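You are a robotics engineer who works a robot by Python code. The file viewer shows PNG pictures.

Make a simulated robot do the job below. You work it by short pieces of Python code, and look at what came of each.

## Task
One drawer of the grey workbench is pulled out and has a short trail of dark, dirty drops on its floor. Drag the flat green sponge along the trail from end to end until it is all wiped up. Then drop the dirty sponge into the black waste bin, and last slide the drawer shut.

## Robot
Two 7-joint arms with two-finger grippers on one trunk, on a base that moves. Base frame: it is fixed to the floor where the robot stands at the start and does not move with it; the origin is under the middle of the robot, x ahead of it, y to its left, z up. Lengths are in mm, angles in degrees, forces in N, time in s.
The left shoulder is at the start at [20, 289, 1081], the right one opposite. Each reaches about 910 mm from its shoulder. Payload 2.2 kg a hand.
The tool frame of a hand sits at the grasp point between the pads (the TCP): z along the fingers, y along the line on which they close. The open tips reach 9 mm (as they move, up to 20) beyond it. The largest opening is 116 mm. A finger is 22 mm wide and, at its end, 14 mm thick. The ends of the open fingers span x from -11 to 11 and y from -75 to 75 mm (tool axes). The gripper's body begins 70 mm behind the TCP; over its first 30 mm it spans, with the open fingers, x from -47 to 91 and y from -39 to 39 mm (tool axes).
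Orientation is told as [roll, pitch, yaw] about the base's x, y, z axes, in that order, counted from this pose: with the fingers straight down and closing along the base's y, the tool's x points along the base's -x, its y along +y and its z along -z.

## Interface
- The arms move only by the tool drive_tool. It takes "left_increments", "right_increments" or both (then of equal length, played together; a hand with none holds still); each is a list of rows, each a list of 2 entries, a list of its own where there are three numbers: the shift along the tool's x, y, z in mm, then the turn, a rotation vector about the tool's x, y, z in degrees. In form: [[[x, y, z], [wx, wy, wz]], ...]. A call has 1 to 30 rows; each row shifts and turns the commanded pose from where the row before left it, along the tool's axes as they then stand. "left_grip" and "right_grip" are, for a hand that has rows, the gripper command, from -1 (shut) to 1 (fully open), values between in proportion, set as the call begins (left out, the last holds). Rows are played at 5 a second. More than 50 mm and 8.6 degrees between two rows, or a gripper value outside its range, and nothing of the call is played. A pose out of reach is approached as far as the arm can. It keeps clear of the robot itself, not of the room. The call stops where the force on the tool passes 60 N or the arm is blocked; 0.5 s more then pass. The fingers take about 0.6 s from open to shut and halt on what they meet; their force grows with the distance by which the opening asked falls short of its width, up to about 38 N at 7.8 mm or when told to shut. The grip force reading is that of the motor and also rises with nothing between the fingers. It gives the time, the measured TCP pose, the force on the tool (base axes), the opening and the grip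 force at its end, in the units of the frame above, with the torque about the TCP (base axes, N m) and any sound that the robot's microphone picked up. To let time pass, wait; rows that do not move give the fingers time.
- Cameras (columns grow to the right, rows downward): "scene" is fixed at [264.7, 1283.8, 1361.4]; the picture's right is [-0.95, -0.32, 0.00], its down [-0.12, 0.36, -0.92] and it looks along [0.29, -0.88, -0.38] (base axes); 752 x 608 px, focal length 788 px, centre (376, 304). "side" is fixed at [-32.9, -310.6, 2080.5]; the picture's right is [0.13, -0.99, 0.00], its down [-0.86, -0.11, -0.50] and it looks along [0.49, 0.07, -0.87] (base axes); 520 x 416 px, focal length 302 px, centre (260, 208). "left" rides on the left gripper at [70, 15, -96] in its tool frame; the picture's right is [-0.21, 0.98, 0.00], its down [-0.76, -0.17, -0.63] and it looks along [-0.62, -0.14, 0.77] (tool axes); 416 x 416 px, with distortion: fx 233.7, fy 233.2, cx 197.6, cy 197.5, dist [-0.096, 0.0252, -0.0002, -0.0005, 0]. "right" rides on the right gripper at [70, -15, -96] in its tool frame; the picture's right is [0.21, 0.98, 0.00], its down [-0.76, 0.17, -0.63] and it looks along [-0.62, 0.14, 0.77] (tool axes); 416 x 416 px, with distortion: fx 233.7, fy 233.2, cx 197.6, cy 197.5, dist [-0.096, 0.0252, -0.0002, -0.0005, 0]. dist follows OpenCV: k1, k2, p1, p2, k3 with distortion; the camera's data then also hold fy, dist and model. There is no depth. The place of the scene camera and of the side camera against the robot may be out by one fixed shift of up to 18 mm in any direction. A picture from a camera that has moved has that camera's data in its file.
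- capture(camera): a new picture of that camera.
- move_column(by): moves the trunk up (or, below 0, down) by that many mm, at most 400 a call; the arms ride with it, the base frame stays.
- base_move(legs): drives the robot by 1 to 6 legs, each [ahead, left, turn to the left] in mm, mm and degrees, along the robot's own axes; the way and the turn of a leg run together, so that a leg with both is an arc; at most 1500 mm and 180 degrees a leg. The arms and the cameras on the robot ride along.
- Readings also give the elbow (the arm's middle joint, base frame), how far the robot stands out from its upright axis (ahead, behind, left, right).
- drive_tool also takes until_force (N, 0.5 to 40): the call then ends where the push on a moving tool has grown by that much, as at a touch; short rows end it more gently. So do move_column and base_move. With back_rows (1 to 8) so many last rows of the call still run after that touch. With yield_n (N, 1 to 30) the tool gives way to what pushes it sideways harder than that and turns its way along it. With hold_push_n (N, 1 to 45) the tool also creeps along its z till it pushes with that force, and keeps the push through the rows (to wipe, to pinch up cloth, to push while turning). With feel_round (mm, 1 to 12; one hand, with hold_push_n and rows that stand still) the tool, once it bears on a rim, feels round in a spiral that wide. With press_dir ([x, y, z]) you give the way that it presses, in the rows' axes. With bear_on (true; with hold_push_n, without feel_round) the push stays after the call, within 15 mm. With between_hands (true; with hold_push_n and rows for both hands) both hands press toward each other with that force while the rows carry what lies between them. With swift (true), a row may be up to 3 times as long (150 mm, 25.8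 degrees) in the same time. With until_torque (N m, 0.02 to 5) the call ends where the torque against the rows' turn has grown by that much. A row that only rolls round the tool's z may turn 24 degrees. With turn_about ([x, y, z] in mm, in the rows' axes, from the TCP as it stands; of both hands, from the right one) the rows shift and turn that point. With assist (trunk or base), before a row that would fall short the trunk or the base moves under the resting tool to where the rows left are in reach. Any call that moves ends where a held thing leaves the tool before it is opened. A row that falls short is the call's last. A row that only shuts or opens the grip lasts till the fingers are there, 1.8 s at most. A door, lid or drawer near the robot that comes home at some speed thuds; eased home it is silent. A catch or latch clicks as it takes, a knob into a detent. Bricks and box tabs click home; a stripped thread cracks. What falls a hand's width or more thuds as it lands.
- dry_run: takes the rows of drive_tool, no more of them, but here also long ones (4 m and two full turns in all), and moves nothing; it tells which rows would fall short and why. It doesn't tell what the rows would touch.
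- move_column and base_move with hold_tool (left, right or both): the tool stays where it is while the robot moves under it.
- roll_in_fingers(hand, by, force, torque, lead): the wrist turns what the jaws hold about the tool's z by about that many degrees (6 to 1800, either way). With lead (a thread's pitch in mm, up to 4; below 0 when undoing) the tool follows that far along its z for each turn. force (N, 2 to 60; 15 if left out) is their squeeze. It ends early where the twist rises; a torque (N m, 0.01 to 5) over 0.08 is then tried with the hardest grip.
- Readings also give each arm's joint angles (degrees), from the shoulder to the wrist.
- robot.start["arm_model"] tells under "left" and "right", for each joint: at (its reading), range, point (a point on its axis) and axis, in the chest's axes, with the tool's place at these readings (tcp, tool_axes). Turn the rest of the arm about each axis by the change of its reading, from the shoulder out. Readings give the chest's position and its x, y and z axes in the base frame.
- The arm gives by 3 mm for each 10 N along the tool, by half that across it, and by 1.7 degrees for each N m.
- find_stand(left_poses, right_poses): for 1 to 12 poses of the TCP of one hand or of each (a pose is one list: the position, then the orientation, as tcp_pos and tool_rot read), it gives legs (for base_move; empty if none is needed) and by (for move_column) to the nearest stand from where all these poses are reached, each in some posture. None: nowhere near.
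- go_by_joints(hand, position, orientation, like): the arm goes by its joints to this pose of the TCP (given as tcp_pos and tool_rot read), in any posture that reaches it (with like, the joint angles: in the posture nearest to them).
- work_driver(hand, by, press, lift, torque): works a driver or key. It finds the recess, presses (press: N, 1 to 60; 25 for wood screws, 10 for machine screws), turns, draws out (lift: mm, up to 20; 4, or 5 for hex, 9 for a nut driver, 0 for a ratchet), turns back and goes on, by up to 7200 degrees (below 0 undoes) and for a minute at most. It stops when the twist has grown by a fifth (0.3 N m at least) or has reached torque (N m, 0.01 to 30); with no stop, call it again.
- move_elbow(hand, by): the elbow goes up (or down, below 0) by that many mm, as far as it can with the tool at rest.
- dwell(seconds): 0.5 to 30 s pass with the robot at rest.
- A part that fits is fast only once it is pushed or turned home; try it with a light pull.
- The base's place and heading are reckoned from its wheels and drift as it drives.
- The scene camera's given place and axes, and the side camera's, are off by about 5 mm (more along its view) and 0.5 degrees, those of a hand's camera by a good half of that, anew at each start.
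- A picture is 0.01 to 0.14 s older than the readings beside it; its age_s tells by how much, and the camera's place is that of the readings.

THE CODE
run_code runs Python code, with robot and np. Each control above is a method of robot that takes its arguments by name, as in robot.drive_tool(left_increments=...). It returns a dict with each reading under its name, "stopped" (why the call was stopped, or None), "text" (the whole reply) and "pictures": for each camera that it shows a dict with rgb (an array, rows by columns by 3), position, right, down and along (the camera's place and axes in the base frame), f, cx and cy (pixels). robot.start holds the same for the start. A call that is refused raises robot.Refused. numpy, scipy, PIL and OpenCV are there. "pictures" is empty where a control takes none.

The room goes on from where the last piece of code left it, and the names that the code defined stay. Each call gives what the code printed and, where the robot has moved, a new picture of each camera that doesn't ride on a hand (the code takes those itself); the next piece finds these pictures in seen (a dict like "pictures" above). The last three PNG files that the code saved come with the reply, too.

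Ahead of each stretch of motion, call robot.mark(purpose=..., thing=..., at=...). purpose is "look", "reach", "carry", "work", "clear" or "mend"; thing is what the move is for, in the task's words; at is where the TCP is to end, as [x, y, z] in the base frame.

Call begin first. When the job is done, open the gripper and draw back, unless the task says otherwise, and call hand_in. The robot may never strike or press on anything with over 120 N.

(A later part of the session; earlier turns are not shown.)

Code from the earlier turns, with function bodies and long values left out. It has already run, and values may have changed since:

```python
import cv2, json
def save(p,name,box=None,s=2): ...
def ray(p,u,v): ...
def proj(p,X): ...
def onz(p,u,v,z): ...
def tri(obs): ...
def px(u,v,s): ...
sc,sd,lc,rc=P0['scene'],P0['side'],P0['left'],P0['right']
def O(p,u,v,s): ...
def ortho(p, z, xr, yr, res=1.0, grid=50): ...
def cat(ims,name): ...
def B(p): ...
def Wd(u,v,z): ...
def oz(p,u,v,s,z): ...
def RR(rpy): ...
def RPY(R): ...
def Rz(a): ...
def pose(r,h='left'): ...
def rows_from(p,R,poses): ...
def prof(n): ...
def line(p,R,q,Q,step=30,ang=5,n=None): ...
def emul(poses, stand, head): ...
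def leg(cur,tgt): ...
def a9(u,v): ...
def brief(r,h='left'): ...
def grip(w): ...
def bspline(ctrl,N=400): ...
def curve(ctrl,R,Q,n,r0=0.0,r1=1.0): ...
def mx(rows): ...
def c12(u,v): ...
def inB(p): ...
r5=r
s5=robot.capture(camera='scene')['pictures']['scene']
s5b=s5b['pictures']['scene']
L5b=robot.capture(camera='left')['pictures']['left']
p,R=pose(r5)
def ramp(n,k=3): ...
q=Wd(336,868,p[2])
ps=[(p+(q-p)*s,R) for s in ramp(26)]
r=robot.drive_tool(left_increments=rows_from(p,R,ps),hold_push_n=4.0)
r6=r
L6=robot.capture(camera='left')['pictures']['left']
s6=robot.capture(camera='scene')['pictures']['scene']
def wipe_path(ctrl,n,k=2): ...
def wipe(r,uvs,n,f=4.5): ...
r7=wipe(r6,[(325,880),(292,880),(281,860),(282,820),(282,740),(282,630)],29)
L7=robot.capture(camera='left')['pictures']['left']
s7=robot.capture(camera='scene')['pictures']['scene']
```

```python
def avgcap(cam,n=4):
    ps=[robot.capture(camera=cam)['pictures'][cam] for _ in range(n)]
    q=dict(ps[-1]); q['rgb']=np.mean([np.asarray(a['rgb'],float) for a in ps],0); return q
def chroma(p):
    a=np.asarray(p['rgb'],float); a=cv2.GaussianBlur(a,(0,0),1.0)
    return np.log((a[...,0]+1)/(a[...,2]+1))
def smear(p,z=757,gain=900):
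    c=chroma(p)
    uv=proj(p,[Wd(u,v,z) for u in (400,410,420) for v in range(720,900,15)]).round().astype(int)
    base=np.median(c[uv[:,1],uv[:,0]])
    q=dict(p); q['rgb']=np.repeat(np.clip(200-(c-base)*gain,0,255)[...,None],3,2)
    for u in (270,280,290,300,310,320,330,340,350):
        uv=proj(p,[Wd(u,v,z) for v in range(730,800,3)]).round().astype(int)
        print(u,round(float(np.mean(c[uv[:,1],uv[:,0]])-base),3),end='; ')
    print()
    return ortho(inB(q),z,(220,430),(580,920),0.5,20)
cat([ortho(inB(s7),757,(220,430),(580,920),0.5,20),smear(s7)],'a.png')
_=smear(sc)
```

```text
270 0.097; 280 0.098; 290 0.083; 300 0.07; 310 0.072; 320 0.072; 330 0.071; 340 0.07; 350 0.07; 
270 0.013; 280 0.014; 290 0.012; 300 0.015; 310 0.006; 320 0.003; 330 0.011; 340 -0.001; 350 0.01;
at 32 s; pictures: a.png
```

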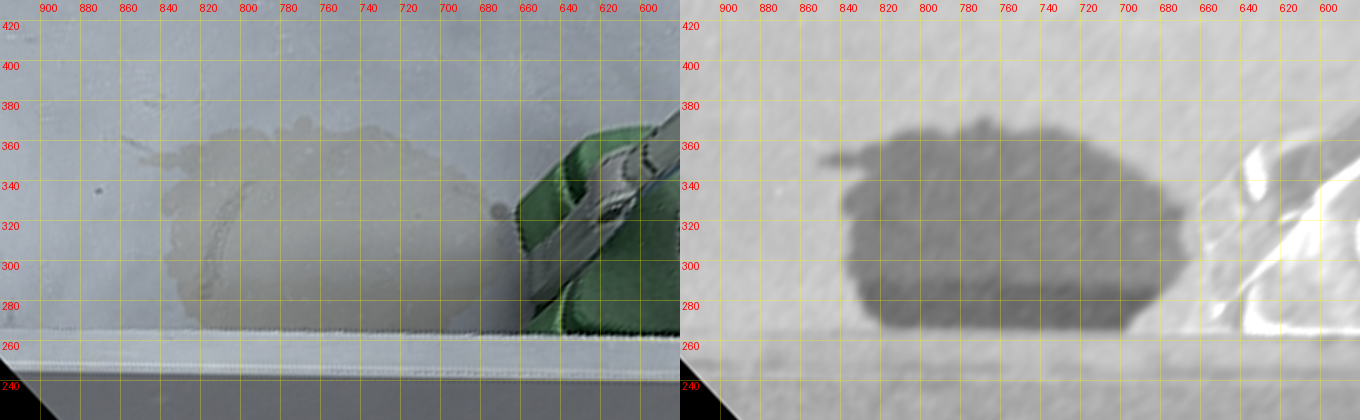

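```python
s7b=robot.capture(camera='scene')['pictures']['scene']
cat([smear(s6),smear(s7b)],'a.png')
cat([smear(sc),smear(s5b)],'b.png')
```

```text
270 0.065; 280 0.042; 290 0.111; 300 0.107; 310 0.108; 320 0.106; 330 0.107; 340 0.109; 350 0.104; 
270 0.098; 280 0.098; 290 0.083; 300 0.068; 310 0.07; 320 0.07; 330 0.069; 340 0.069; 350 0.068; 
270 0.013; 280 0.014; 290 0.012; 300 0.015; 310 0.006; 320 0.003; 330 0.011; 340 -0.001; 350 0.01; 
270 0.044; 280 0.027; 290 0.034; 300 0.026; 310 0.028; 320 0.018; 330 0.024; 340 0.006; 350 0.022;
at 32 s; pictures: a.png, b.png
```

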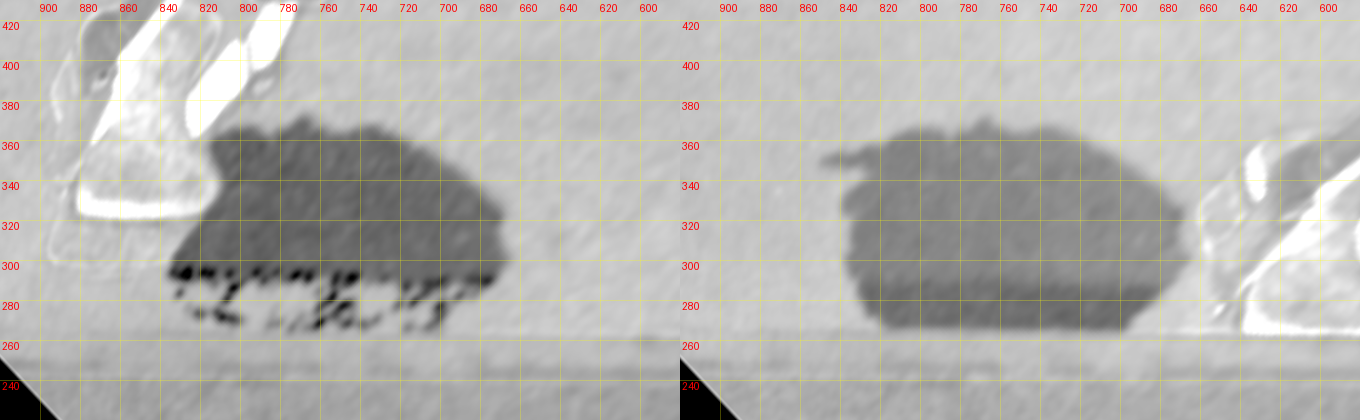

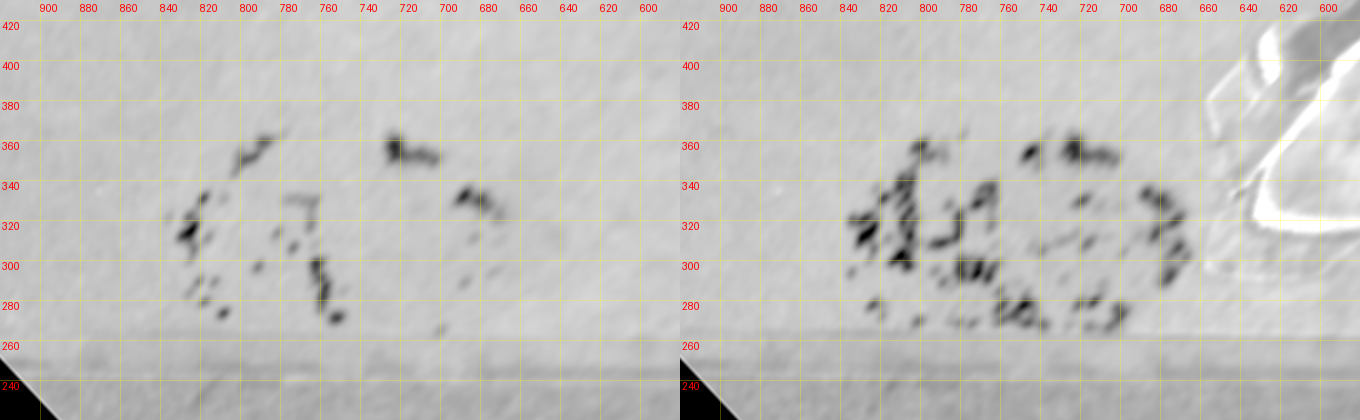

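```python
sd7=robot.capture(camera='side')['pictures']['side']
def RF(X,b): return Rz(-b[2])@(np.array(X)-np.array([b[0],b[1],0]))
b=r7['robot x, y, heading']
for q in [(30,240),(45,228),(232,338),(215,357),(175,350)]:
    print('side',q,[RF(onz(sd7,*q,z),b) for z in (1200,1400,1500)])
for q in [(657,240),(695,250),(690,308),(718,210),(700,20),(725,5),(751,270)]:
    o,d=ray(s7,*q); o=RF(o,b); d=Rz(-b[2])@d
    print('scene',q,[o+d*(y-o[1])/d[1] for y in (150,250,330)])
print('welder',B(onz(sd7,108,400,0)),B(onz(sd7,55,350,0)),'line',B(onz(sd7,205,405,0)),B(onz(sd7,5,245,0)))
save(sd7,'a.png',(390,240,480,330),10); save(sc,'b.png',(465,280,565,370),10)
save(sd7,'c.png',None,3)
```

```text
side (30, 240) [array([-173. ,  499.2, 1200. ]), array([-161.7,  311.9, 1400. ]), array([-156. ,  218.2, 1500. ])]
side (45, 228) [array([-120. ,  493.5, 1200. ]), array([-120.7,  307.5, 1400. ]), array([-121. ,  214.5, 1500. ])]
side (232, 338) [array([ -75.9, -208. , 1200. ]), array([ -86.6, -234.7, 1400. ]), array([ -92., -248., 1500.])]
side (215, 357) [array([-137.3, -195.9, 1200. ]), array([-134.1, -225.3, 1400. ]), array([-132.5, -240.1, 1500. ])]
side (175, 350) [array([-179.2,  -95.9, 1200. ]), array([-166.4, -148.1, 1400. ]), array([-160.1, -174.1, 1500. ])]
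scene (657, 240) [array([ -52.7,  150. , 1001.8]), array([ -93.3,  250. , 1034.5]), array([-125.7,  330. , 1060.6])]
scene (695, 250) [array([-110. ,  150. ,  999.3]), array([-145.3,  250. , 1032.2]), array([-173.6,  330. , 1058.4])]
scene (690, 308) [array([-116.4,  150. ,  910.7]), array([-151.2,  250. ,  951.6]), array([-179. ,  330. ,  984.3])]
scene (718, 210) [array([-132.3,  150. , 1062.8]), array([-165.6,  250. , 1089.9]), array([-192.3,  330. , 1111.6])]
scene (700, 20) [array([ -68. ,  150. , 1309.2]), array([-107.2,  250. , 1313.9]), array([-138.5,  330. , 1317.7])]
scene (725, 5) [array([ -97.4,  150. , 1328.3]), array([-133.9,  250. , 1331.3]), array([-163.1,  330. , 1333.7])]
scene (751, 270) [array([-189.7,  150. ,  988.4]), array([-217.8,  250. , 1022.3]), array([-240.3,  330. , 1049.3])]
welder [-451.1  402.4    0. ] [-439.9  879.8    0. ] line [-169.4  -89.8    0. ] [-167.  1773.6    0. ]
at 32 s; pictures: a.png, b.png, c.png
```

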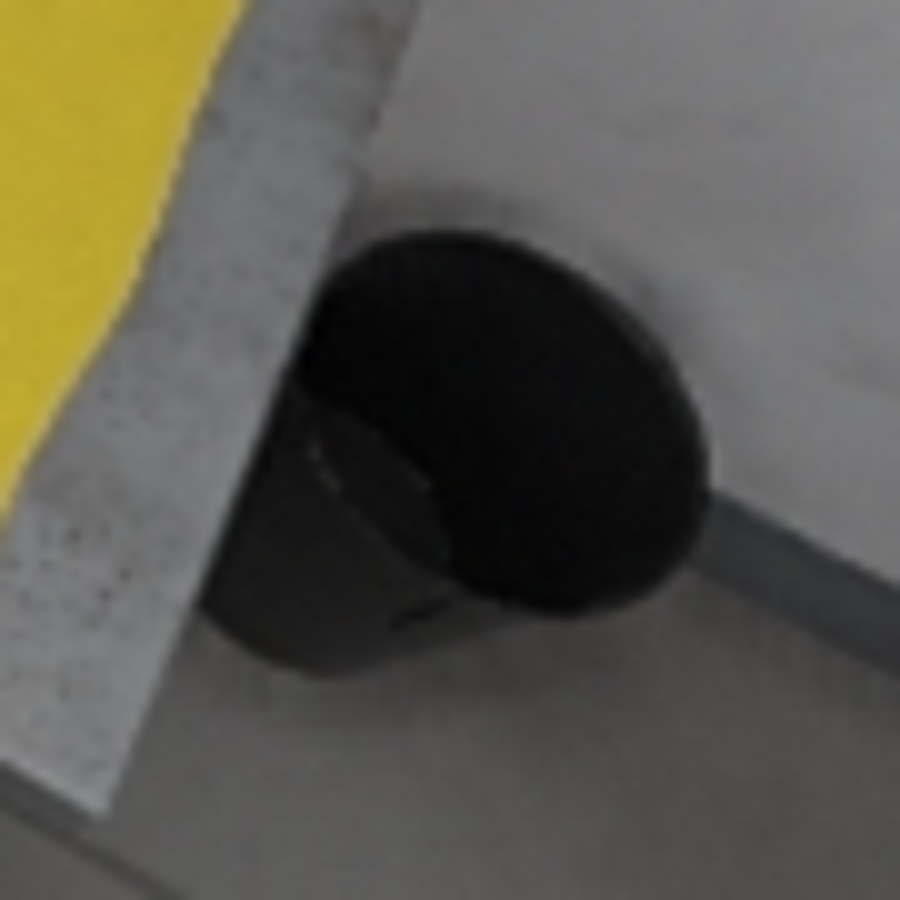

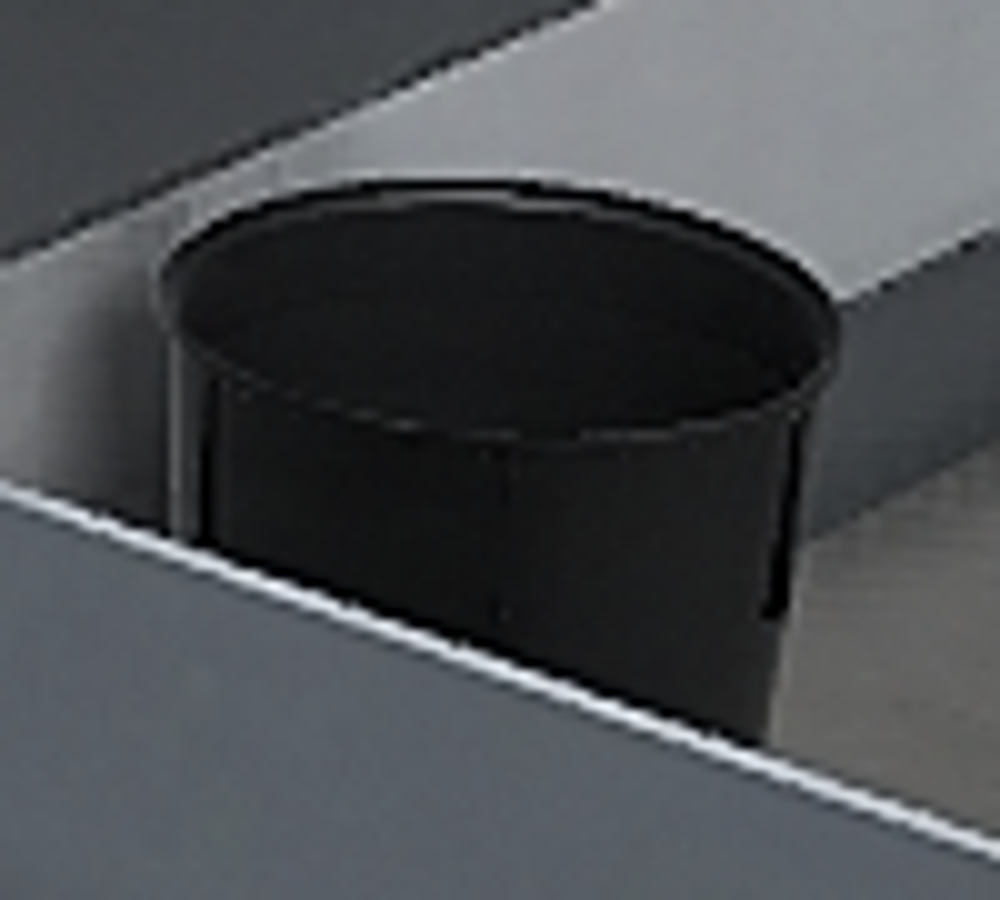

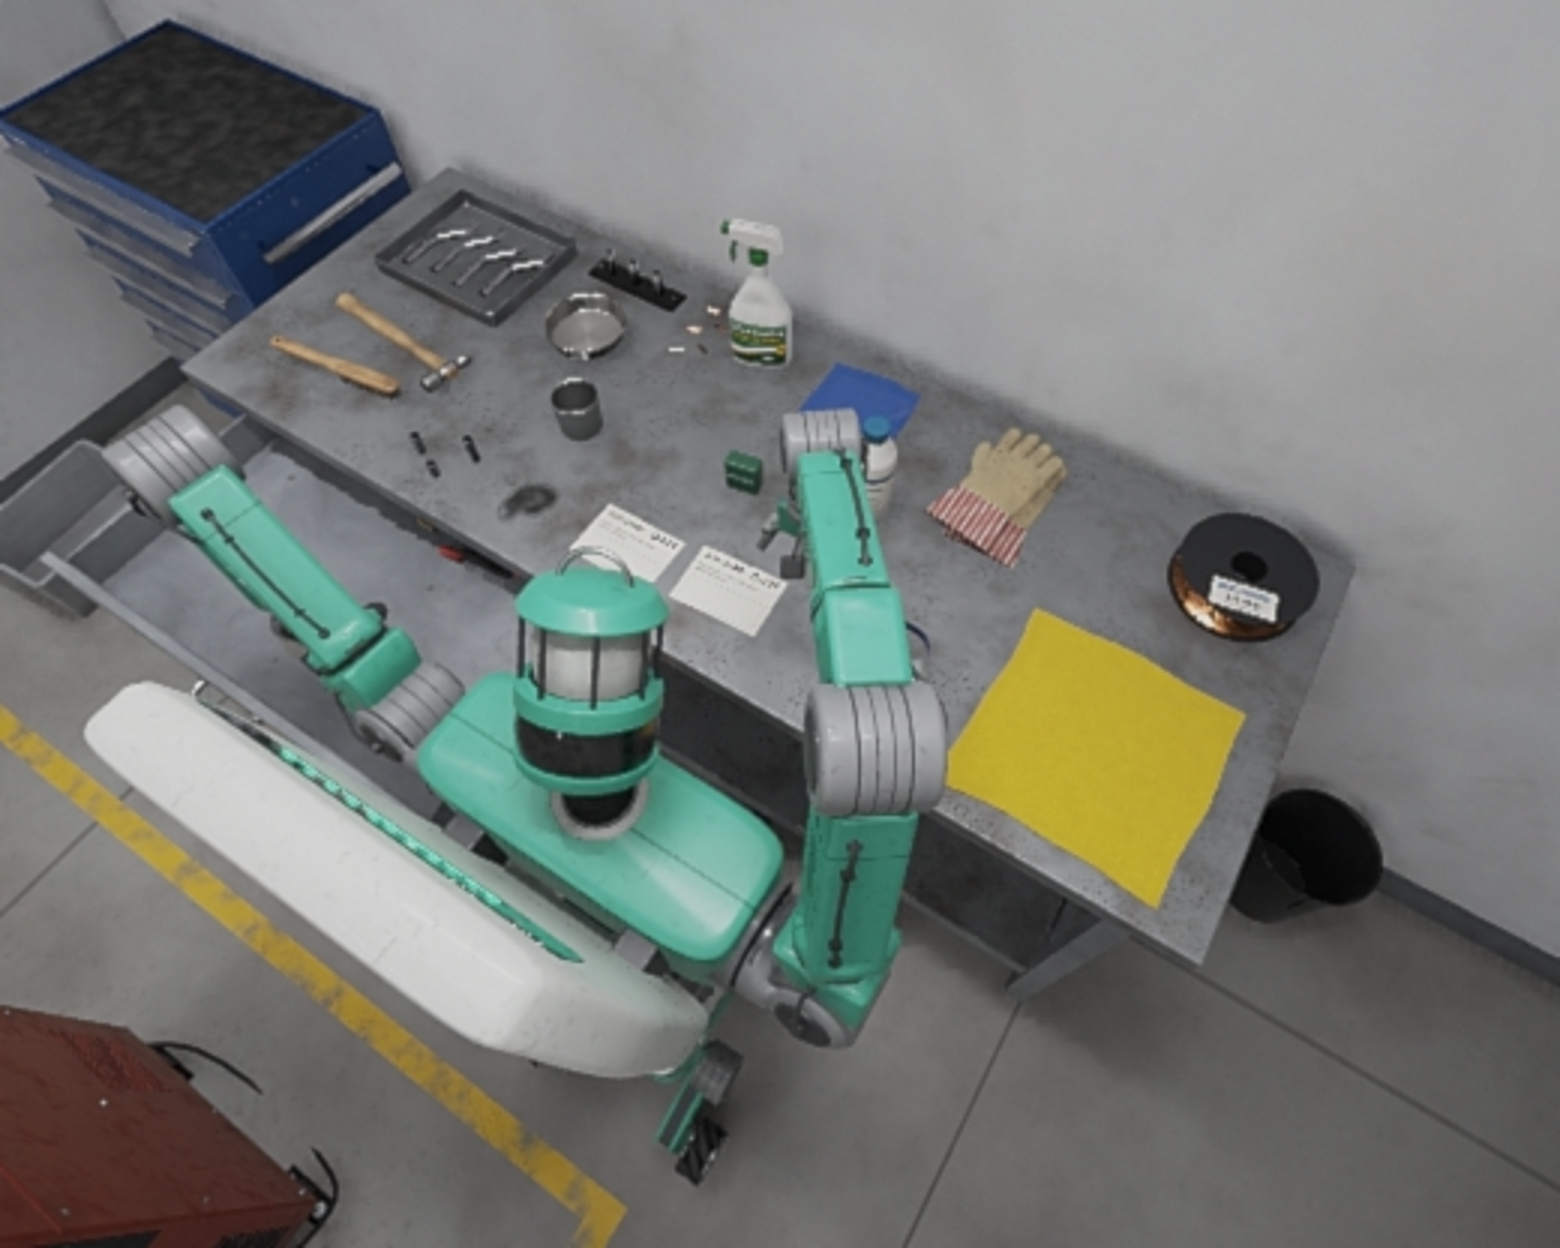

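```python
p,R=pose(r7)
ps=curve([p,p+[0,0,60],Wd(300,625,900),Wd(350,590,970)],R,RR([0,0,150]),9,0.3,1)
rows=rows_from(p,R,ps); print(mx(rows))
d=robot.dry_run(left_increments=rows); print(d['text'])
if 'every row' in d['text']:
    robot.mark(purpose='carry',thing='dirty sponge',at=[623,-1314,340])
    r=robot.drive_tool(left_increments=rows); brief(r); r8=r
    L8=robot.capture(camera='left')['pictures']['left']
    save(L8,'l.png',None,2.5)
    s8=robot.capture(camera='scene')['pictures']['scene']
    save(s8,'a.png',(180,420,440,600),5)
    cat([ortho(inB(s8),757,(220,430),(580,920),0.5,20),smear(s8)],'b.png')
```

```text
(np.float64(38.31945011854996), np.float64(1.3610479899690922))
every row is in reach
t 34.5 stopped None
  tcp_pos [563.6, 390.2, 968.0]
  tool_rot [0.4, -0.2, 150.1]
  contact_force [0.8, 0.0, 0.2]
  torque [0.01, -0.03, -0.03]
  width 35.9
  gripper_force 9.0
  joint angles [153.0, -1.2, -78.0, 138.7, 39.9, -44.2, 66.5]
  elbow [513.8, 143.7, 1402.6]
  B [349. 590. 968.] chest [216.6, -64.2, 1080.8] base [211.9, -63.2, -24.0] [454.0, 309.0, 614.0, 350.0]
  * left joints allow a turn about the tool's z of: [260.0, -130.0]
270 0.091; 280 0.089; 290 0.074; 300 0.059; 310 0.058; 320 0.057; 330 0.058; 340 0.056; 350 0.057;
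at 35 s; pictures: scene, side, l.png, a.png, b.png
```

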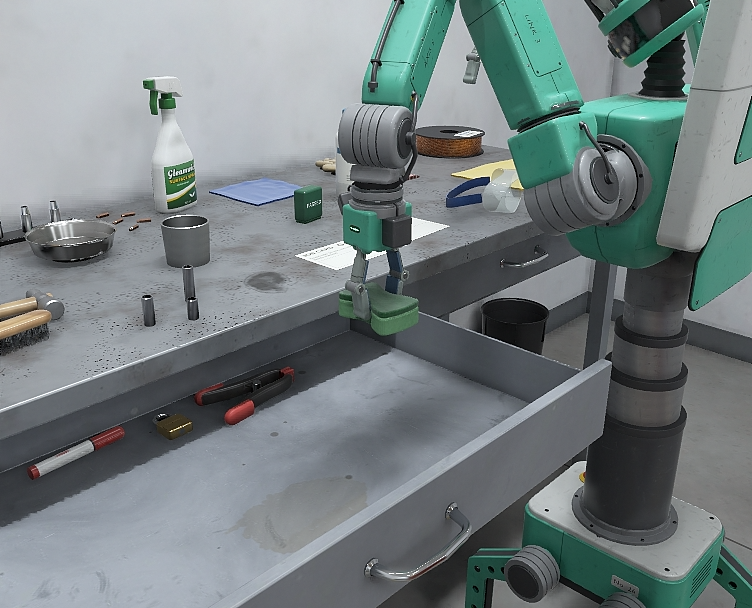

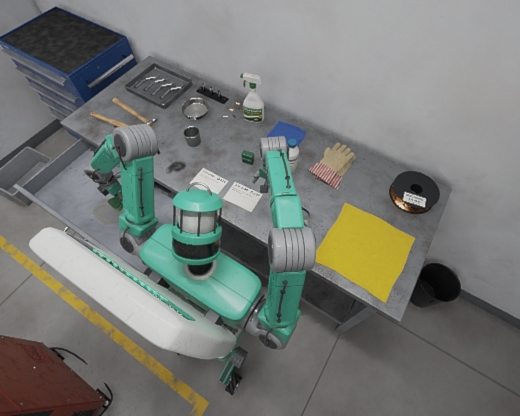

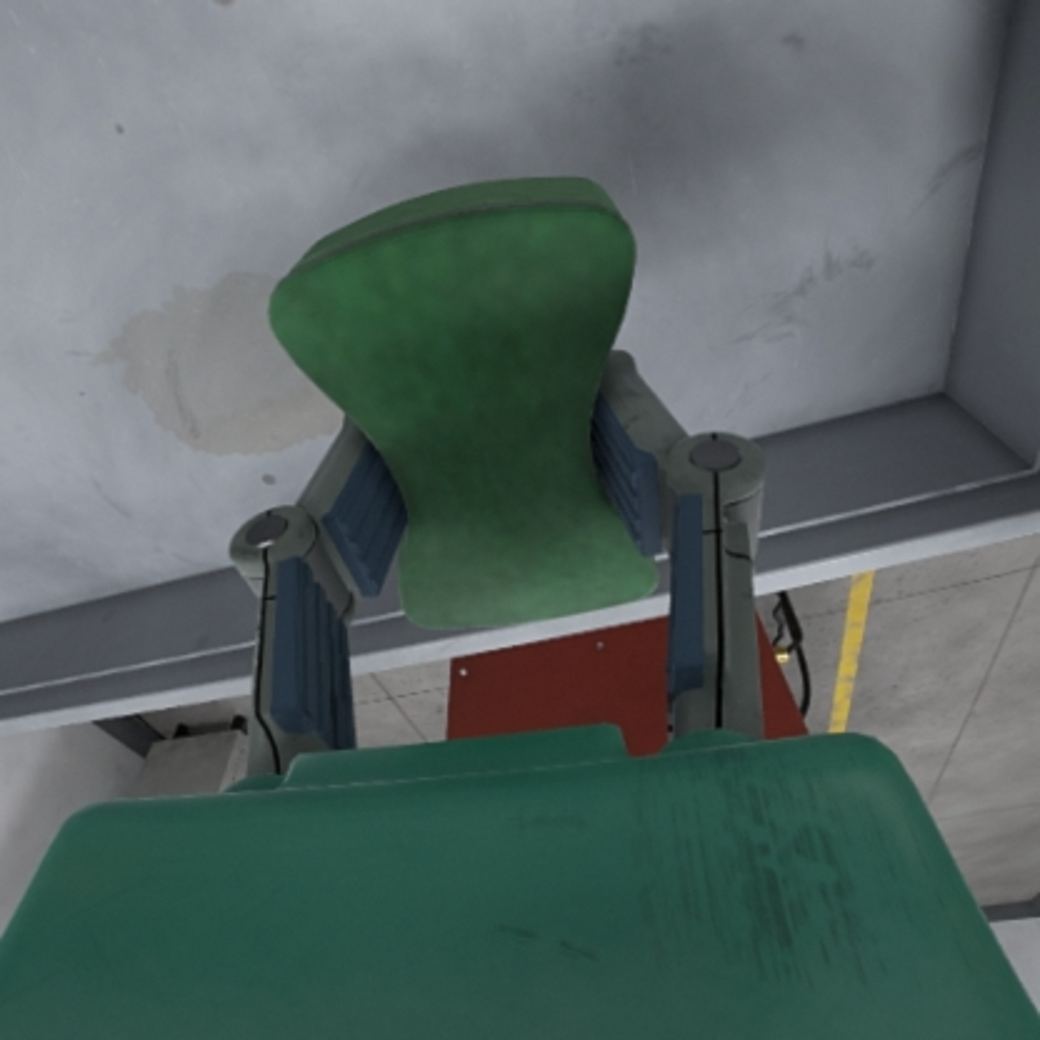

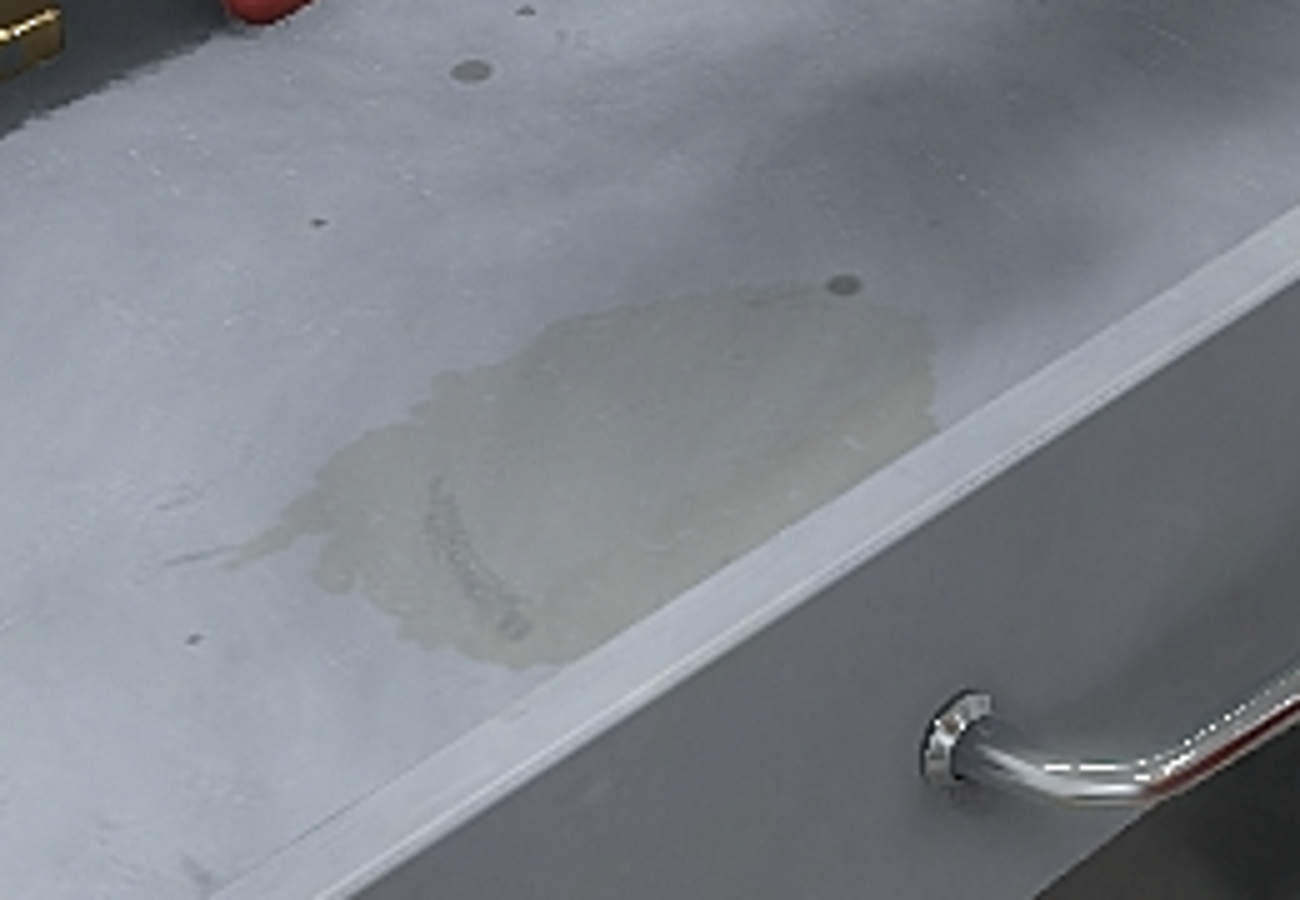

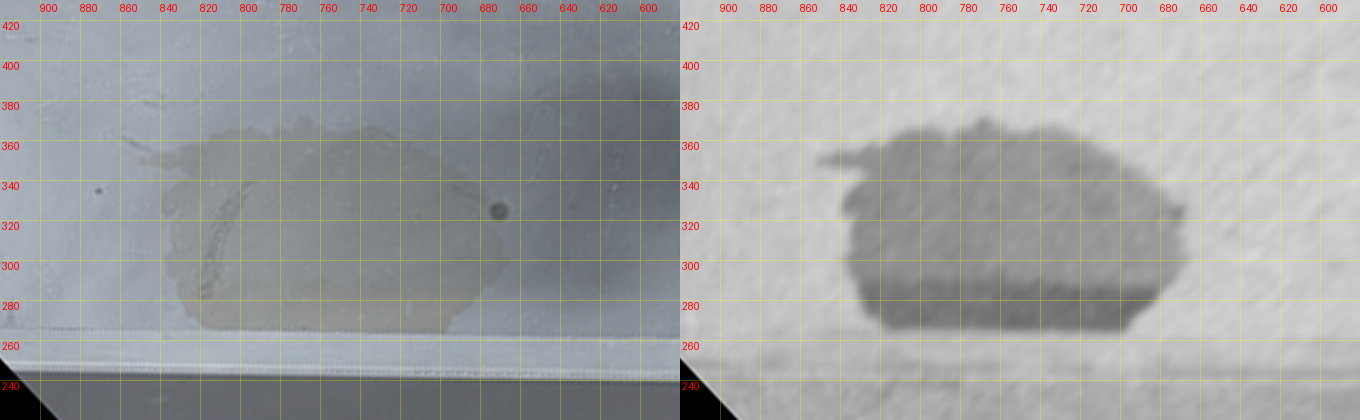

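```python
from scipy.optimize import least_squares
rim_sd=[(390+u/10-0.5,240+v/10-0.5) for u,v in [(330,275),(385,237),(450,228),(530,243),(610,290),(675,365),(710,460),(695,550),(640,602),(570,619),(490,603),(440,580),(370,525),(322,465),(298,390)]]
rim_sc=[(465+u/10-0.5,280+v/10-0.5) for u,v in [(155,285),(200,232),(300,192),(440,174),(600,186),(740,228),(820,285),(840,335),(810,392),(720,428),(560,445),(400,428),(270,390),(180,338)]]
def res(x,ps):
    out=[]
    for p_,pts,dz in ps:
        for q in pts:
            X=onz(p_,*q,x[2]+dz); out.append(np.linalg.norm(X[:2]-x[:2])-x[3])
    return out
f=least_squares(res,[620,-1310,280,120],args=([(sd7,rim_sd,0),(sc,rim_sc,7)],)); print(f.x,B(f.x[:3]),np.std(f.fun))
binc=f.x.copy()
b=r8['robot x, y, heading']
def FR(x,y,z,b): return Rz(b[2])@np.array([x,y,z])+np.array([b[0],b[1],0])
p,R=pose(r8)
carry=FR(320,345,1000,b); Rcar=RR([0,0,75])
ps=curve([p,FR(280,500,1000,b),carry],R,Rcar,15)
rows=rows_from(p,R,ps); print(mx(rows)); print(robot.dry_run(left_increments=rows)['text'])
for st_,hd in [((560,-1110),-35),((540,-1100),-35),((520,-1100),-35)]:
  s_=Wd(*st_,0); bb=[s_[0],s_[1],-24.7+hd]
  for zz in (330,360):
    tg=[(carry,Rcar),(FR(*RF([binc[0],binc[1],600],bb),b),Rz(b[2]-bb[2])@RR([0,0,15])),(FR(*RF([binc[0],binc[1],zz],bb),b),Rz(b[2]-bb[2])@RR([0,0,15]))]
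    print(st_,zz,RF(binc[:3],bb),robot.dry_run(left_increments=rows_from(p,R,ps[4::5]+tg[1:]))['text'])
```

```text
[  630.3 -1330.6   256.5   121.3] [1128.6 -945.5  256.5] 7.086793534730726
(np.float64(31.28008636288167), np.float64(7.988948107020479))
every row is in reach
(560, -1110) 330 [371.5 460.9 256.5] every row is in reach
(560, -1110) 360 [371.5 460.9 256.5] every row is in reach
(540, -1100) 330 [393.6 464.2 256.5] every row is in reach
(540, -1100) 360 [393.6 464.2 256.5] every row is in reach
(520, -1100) 330 [410.  475.7 256.5] every row is in reach
(520, -1100) 360 [410.  475.7 256.5] every row is in reach
at 35 s; pictures: scene, side
```

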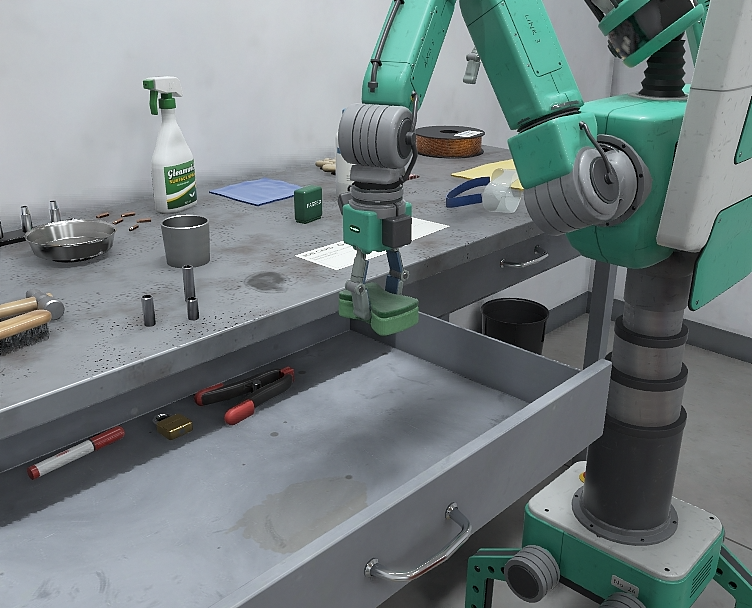

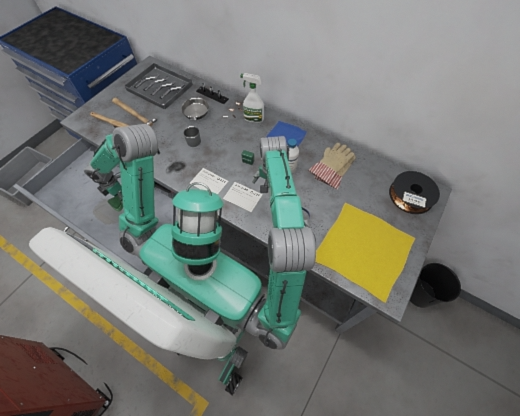

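```python
def stand_w(u,v,h): s_=Wd(u,v,0); return [float(s_[0]),float(s_[1]),-24.7+h]
def sim(cur,legs,pts,n=8):
    x,y,h=cur
    for a,l,t in legs:
        for i in range(n*10):
            d_=Rz(h+t/(n*20))@np.array([a,l,0])/(n*10); x+=d_[0];y+=d_[1];h+=t/(n*10)
            if i%20==19: print(round(h+24.7),[B(FR(*q,0,[x,y,h]))[:2].round() for q in pts])
carry=FR(320,345,1020,b)
ps=curve([p,FR(280,500,1015,b),carry],R,Rcar,15)
rows=rows_from(p,R,ps)
w1,w2=stand_w(95,-170,0),stand_w(100,-620,-25)
legs=[leg(b,w1),leg(w1,w2)]; print(legs)
sim(b,legs,[(0,0),(309,240),(-309,-240),(320,345)])
d=robot.dry_run(left_increments=rows); print(d['text'])
if 'every row' in d['text']:
    robot.mark(purpose='carry',thing='dirty sponge',at=[625,-1320,340])
    r=robot.drive_tool(left_increments=rows); brief(r)
    if not r['stopped']:
        r=robot.base_move(legs=legs); brief(r)
    r9=r
    L9=robot.capture(camera='left')['pictures']['left']; R9=robot.capture(camera='right')['pictures']['right']
    save(L9,'l.png',None,2); save(R9,'r.png',None,2)
    s9=robot.capture(camera='scene')['pictures']['scene']
    cat([ortho(inB(s9),757,(220,430),(580,920),0.5,20),smear(s9)],'b.png')
```

```text
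[[-125.14916343530057, -200.3688174483279, -0.6999999999999993], [103.09519011134415, -441.74694101718256, -25.000000000000004]]
1 [array([188., -19.]), array([495., 224.]), array([-119., -262.]), array([505., 329.])]
0 [array([157., -70.]), array([465., 172.]), array([-150., -312.]), array([475., 277.])]
0 [array([ 126., -120.]), array([434., 121.]), array([-182., -361.]), array([445., 226.])]
0 [array([  95., -170.]), array([404.,  70.]), array([-214., -410.]), array([415., 175.])]
-6 [array([ 115., -282.]), array([448., -77.]), array([-219., -487.]), array([470.,  26.])]
-12 [array([ 122., -395.]), array([ 476., -227.]), array([-231., -562.]), array([ 509., -127.])]
-19 [array([ 117., -508.]), array([ 487., -380.]), array([-253., -636.]), array([ 531., -284.])]
-25 [array([ 100., -620.]), array([ 481., -533.]), array([-281., -707.]), array([ 536., -443.])]
left hand would fall short: row 13, 14, 15 (row 13: the arm would meet the robot's body; short by 9.0 mm and 2.0 degrees; another posture of the arm reaches the last pose; with assist the robot looks for a place from which the rows are in reach)
at 35 s; pictures: scene, side
```

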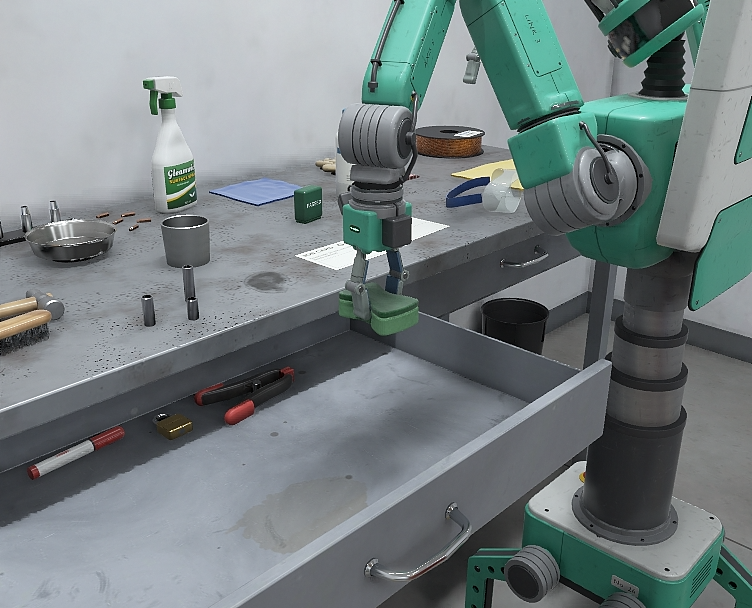

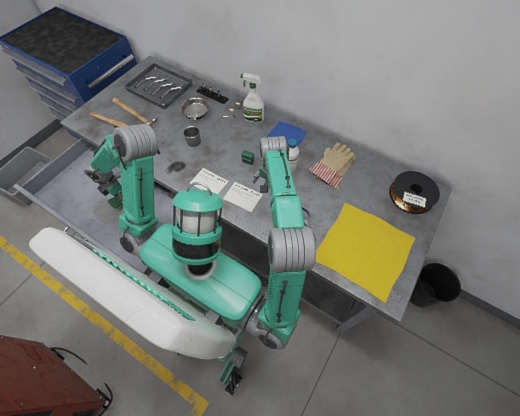

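```python
carry=FR(340,385,1005,b); Rcar=RR([0,0,80])
ps=curve([p,FR(280,510,1003,b),carry],R,Rcar,14)
rows=rows_from(p,R,ps); print(mx(rows))
d=robot.dry_run(left_increments=rows); print(d['text'])
if 'every row' in d['text']:
    robot.mark(purpose='carry',thing='dirty sponge',at=[625,-1320,340])
    r=robot.drive_tool(left_increments=rows); brief(r)
    if not r['stopped']:
        r=robot.base_move(legs=legs); brief(r)
    r9=r
    L9=robot.capture(camera='left')['pictures']['left']; R9=robot.capture(camera='right')['pictures']['right']
    save(L9,'l.png',None,2); save(R9,'r.png',None,2)
    s9=robot.capture(camera='scene')['pictures']['scene']
    cat([ortho(inB(s9),757,(220,430),(580,920),0.5,20),smear(s9)],'b.png')
```

```text
(np.float64(31.271104052739233), np.float64(7.911804484178038))
every row is in reach
t 37.8 stopped None
  tcp_pos [679.0, 151.2, 1005.0]
  tool_rot [-0.1, -0.2, 80.1]
  contact_force [0.0, 0.0, 0.6]
  torque [0.01, 0.03, 0.02]
  width 35.9
  gripper_force 8.4
  joint angles [163.9, -18.8, -31.0, 129.6, 32.1, -49.9, 55.0]
  elbow [425.2, 46.9, 1409.1]
  B [ 553.7  421.1 1005. ] chest [216.1, -63.9, 1080.1] base [211.9, -63.2, -24.0] [454.0, 309.0, 444.0, 351.0]
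  * left joints allow a turn about the tool's z of: [240.0, 0.0]
t 42.4 stopped None
  tcp_pos [348.7, -606.1, 1005.3]
  tool_rot [-0.1, -0.1, 55.1]
  contact_force [-0.4, -0.1, 0.5]
  torque [0.01, -0.02, 0.0]
  width 35.9
  gripper_force 8.5
  joint angles [163.9, -18.8, -31.1, 129.6, 32.1, -49.9, 55.0]
  elbow [69.4, -586.4, 1407.7]
  B [ 570.1 -404.9 1005.3] chest [-160.3, -604.4, 1078.9] base [-160.3, -599.1, -49.1] [454.0, 307.0, 444.0, 352.0]
270 0.052; 280 0.052; 290 0.037; 300 0.027; 310 0.024; 320 0.024; 330 0.024; 340 0.023; 350 0.024;
at 42 s; pictures: scene, side, l.png, r.png, b.png
```

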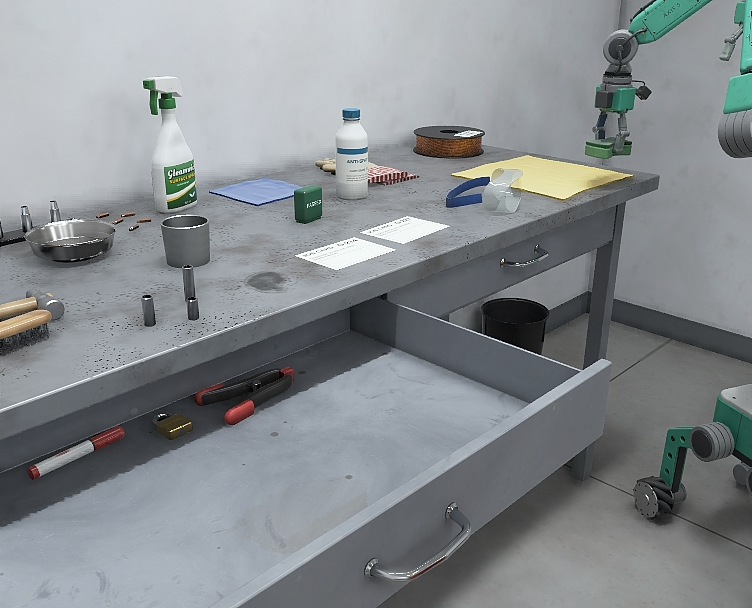

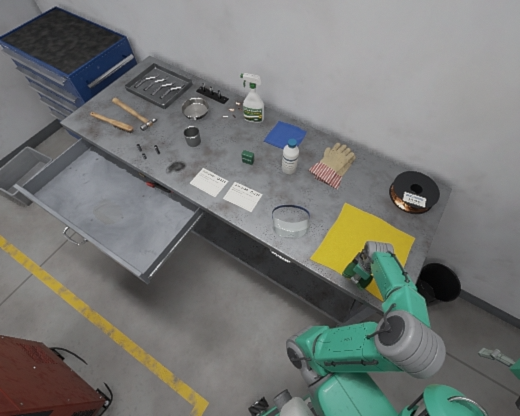

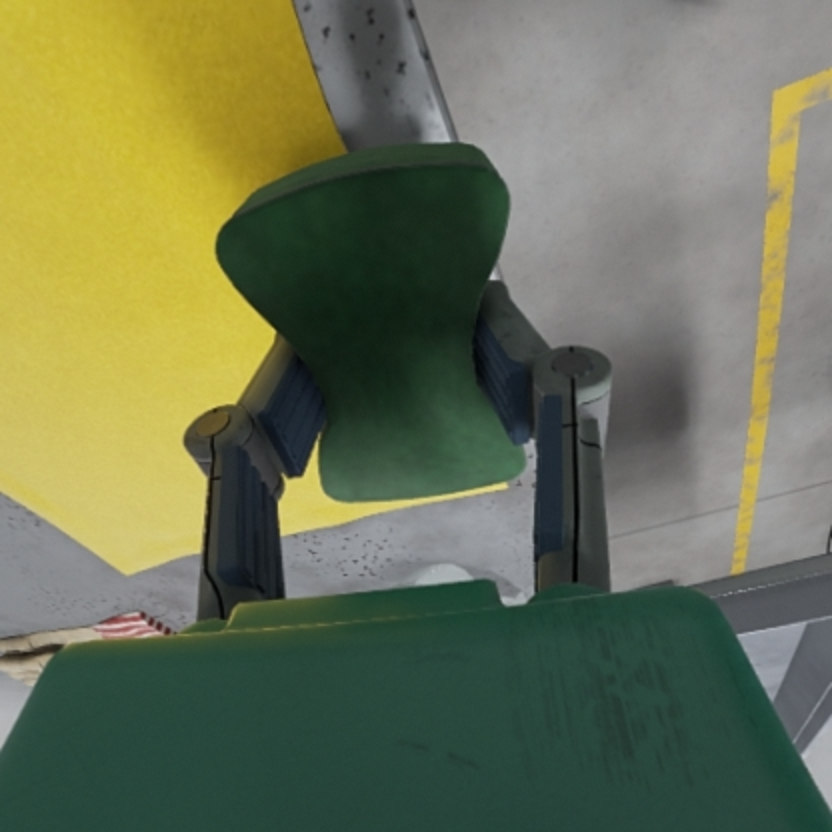

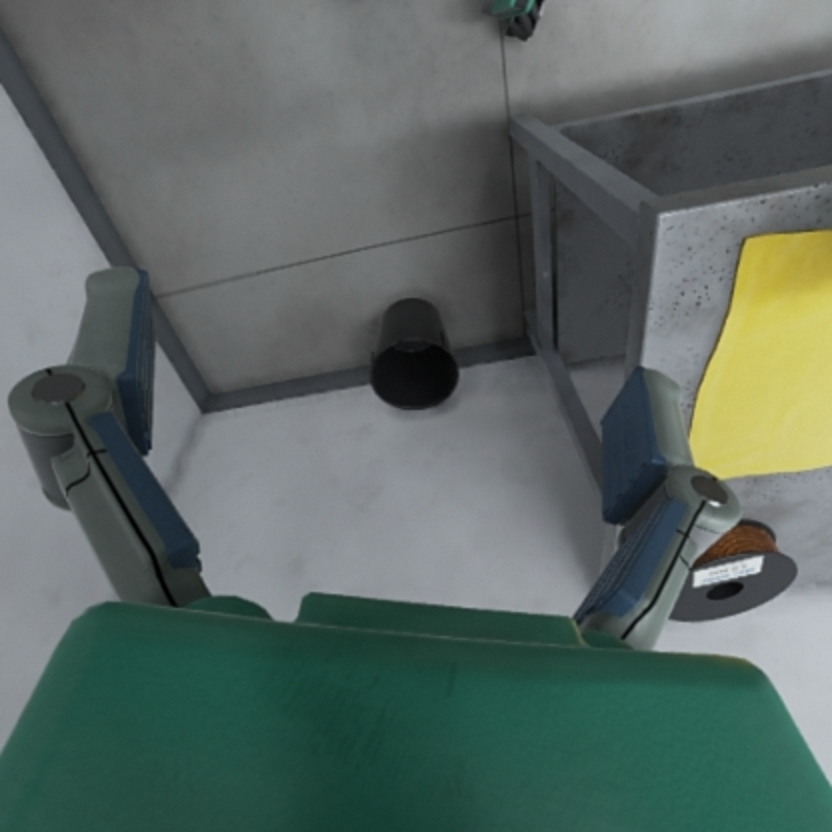

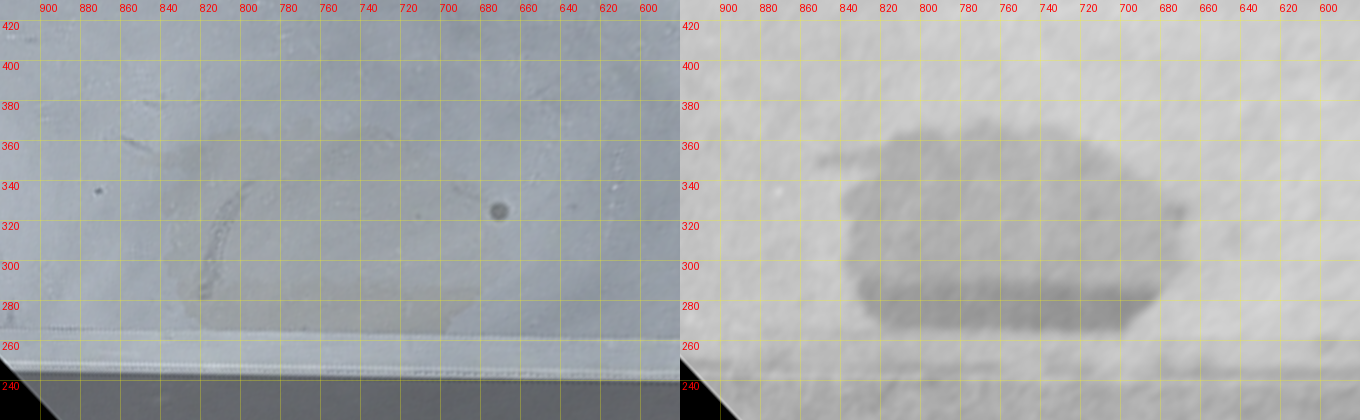

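```python
print('corner',B(oz(R9,212,393,2,0)),'rwall',B(oz(R9,2,28,2,0)),B(oz(R9,133,262,2,0)),'back',B(oz(R9,365,365,2,0)),B(oz(R9,520,336,2,0)))
print('leg',B(oz(R9,511,116,2,0)),'bench corner',B(oz(R9,657,213,2,900)),B(oz(R9,642,360,2,900)))
save(R9,'a.png',(170,140,250,220),12)
rim_r=[px(u,v,2) for u,v in [(370,375),(377,395),(395,407),(415,411),(438,406),(454,392),(460,372),(452,353),(435,343),(412,340),(390,345),(375,358)]]
f=least_squares(res,[620,-1310,280,120],args=([(R9,rim_r,0),(sd7,rim_sd,0),(sc,rim_sc,7)],)); print(f.x,B(f.x[:3]),np.std(f.fun))
for z in (260,280,300):
    f=least_squares(lambda x:res([x[0],x[1],z,x[2]],[(R9,rim_r,0)]),[620,-1310,120]); print(z,f.x,B([f.x[0],f.x[1],z]))
print('base of bin',B(oz(R9,408,298,2,0)),B(oz(R9,383,318,2,0)),B(oz(R9,439,313,2,0)))
b=r9['robot x, y, heading']
w3,w4=stand_w(170,-860,-31),stand_w(550,-1100,-35)
legs=[leg(b,w3),leg(w3,w4)]; print(legs)
sim(b,legs,[(0,0),(309,240),(309,-240),(-309,240),(-309,-240),(340,385),(454,-120)])
```

```text
corner [ 1247.1 -1659.8     0. ] rwall [  156.8 -1669.7     0. ] [  737.6 -1672.4     0. ] back [ 1244.  -1095.9     0. ] [1235.9 -581.    -0. ]
leg [ 596.  -565.5    0. ] bench corner [ 536.  -619.9  900. ] [ 685.3 -616.9  900. ]
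[  633.2 -1313.5   264.8   121.1] [1124.1 -928.8  264.8] 10.855228364279165
260 [  649.9 -1304.5   122. ] [1135.5 -913.5  260. ]
280 [  637.3 -1296.3   119.6] [1120.7 -911.4  280. ]
300 [  624.7 -1288.1   117.2] [1105.8 -909.2  300. ]
base of bin [1030.4 -907.1    0. ] [1081.9 -996.5    0. ] [1100.5 -823.5    0. ]
[[173.52254147918632, -189.97839080220265, -6.600000000000001], [449.4994622393041, 5.683051032726903, -4.0]]
-26 [array([ 124., -673.]), array([ 507., -593.]), array([  296., -1024.]), array([ -48., -321.]), array([-259., -753.]), array([ 598., -476.]), array([ 479., -980.])]
-28 [array([ 141., -735.]), array([ 526., -666.]), array([  303., -1091.]), array([ -21., -379.]), array([-244., -804.]), array([ 621., -552.]), array([  487., -1052.])]
-29 [array([ 156., -797.]), array([ 543., -739.]), array([  308., -1158.]), array([   5., -436.]), array([-231., -855.]), array([ 641., -628.]), array([  493., -1124.])]
-31 [array([ 170., -860.]), array([ 558., -813.]), array([  311., -1225.]), array([  29., -495.]), array([-218., -907.]), array([ 660., -705.]), array([  497., -1197.])]
-32 [array([ 267., -918.]), array([ 656., -878.]), array([  401., -1285.]), array([ 132., -550.]), array([-123., -957.]), array([ 759., -771.]), array([  588., -1260.])]
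-33 [array([ 362., -977.]), array([ 752., -944.]), array([  491., -1346.]), array([ 234., -607.]), array([  -28., -1010.]), array([ 857., -839.]), array([  677., -1325.])]
-34 [array([  457., -1038.]), array([  847., -1011.]), array([  579., -1409.]), array([ 335., -666.]), array([   66., -1064.]), array([ 954., -908.]), array([  766., -1391.])]
-35 [array([  550., -1100.]), array([  941., -1081.]), array([  665., -1474.]), array([ 435., -726.]), array([  159., -1119.]), array([1049., -980.]), array([  853., -1459.])]
at 42 s; pictures: a.png
```

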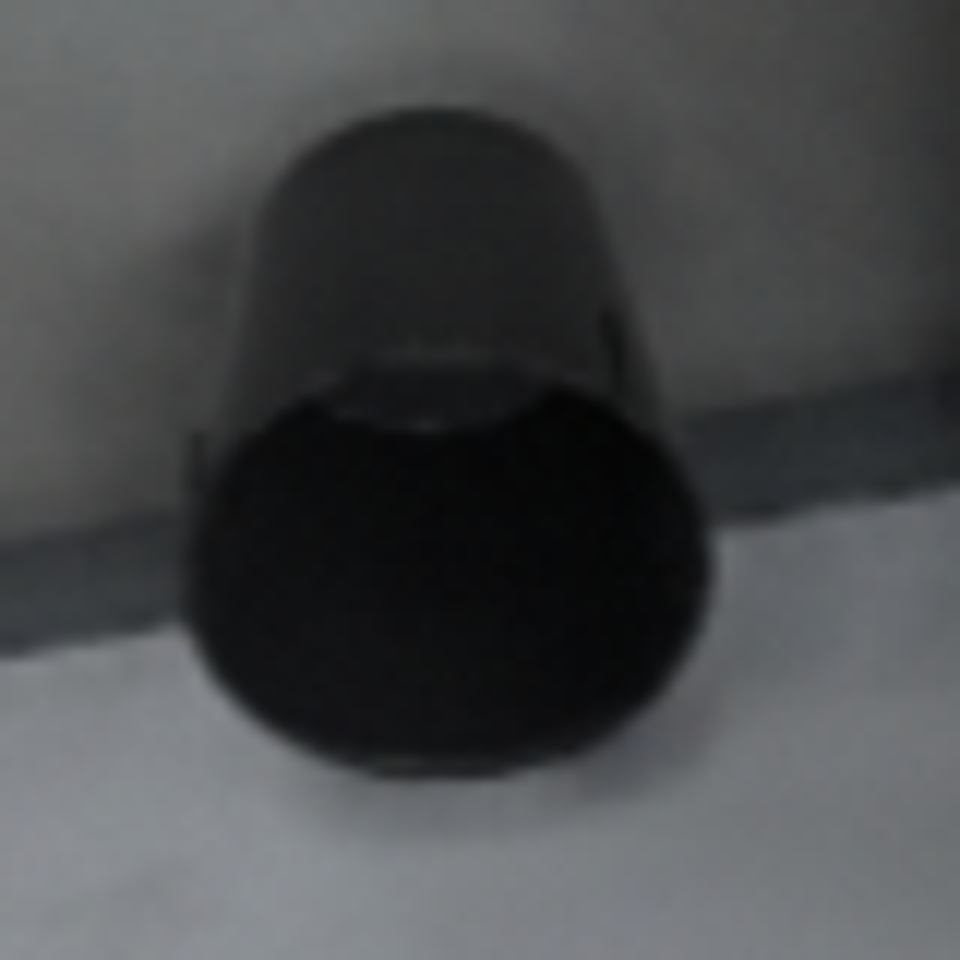

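```python
w3,w4=stand_w(165,-840,-31),stand_w(545,-1085,-35)
legs=[leg(b,w3),leg(w3,w4)]
robot.mark(purpose='carry',thing='dirty sponge',at=[637,-1296,335])
r=robot.base_move(legs=legs); brief(r); r10=r
L10=robot.capture(camera='left')['pictures']['left']; R10=robot.capture(camera='right')['pictures']['right']
save(L10,'l.png',None,2); save(R10,'r.png',None,2)
s10=robot.capture(camera='scene')['pictures']['scene']
cat([ortho(inB(s10),757,(220,430),(580,920),0.5,20),smear(s10)],'b.png')
```

```text
t 46.6 stopped None
  tcp_pos [541.8, -1318.5, 1005.1]
  tool_rot [-0.1, -0.2, 44.8]
  contact_force [0.0, 0.2, -0.7]
  torque [0.0, 0.01, 0.0]
  width 35.9
  gripper_force 8.4
  joint angles [164.0, -18.8, -31.1, 129.7, 32.1, -49.9, 55.0]
  elbow [271.6, -1256.1, 1410.6]
  B [1043.2 -971.5 1005.1] chest [38.3, -1225.6, 1079.8] base [36.1, -1223.2, -59.4] [452.0, 312.0, 444.0, 351.0]
270 0.035; 280 0.035; 290 0.025; 300 0.015; 310 0.016; 320 0.016; 330 0.015; 340 0.013; 350 0.013;
at 47 s; pictures: scene, side, l.png, r.png, b.png
```

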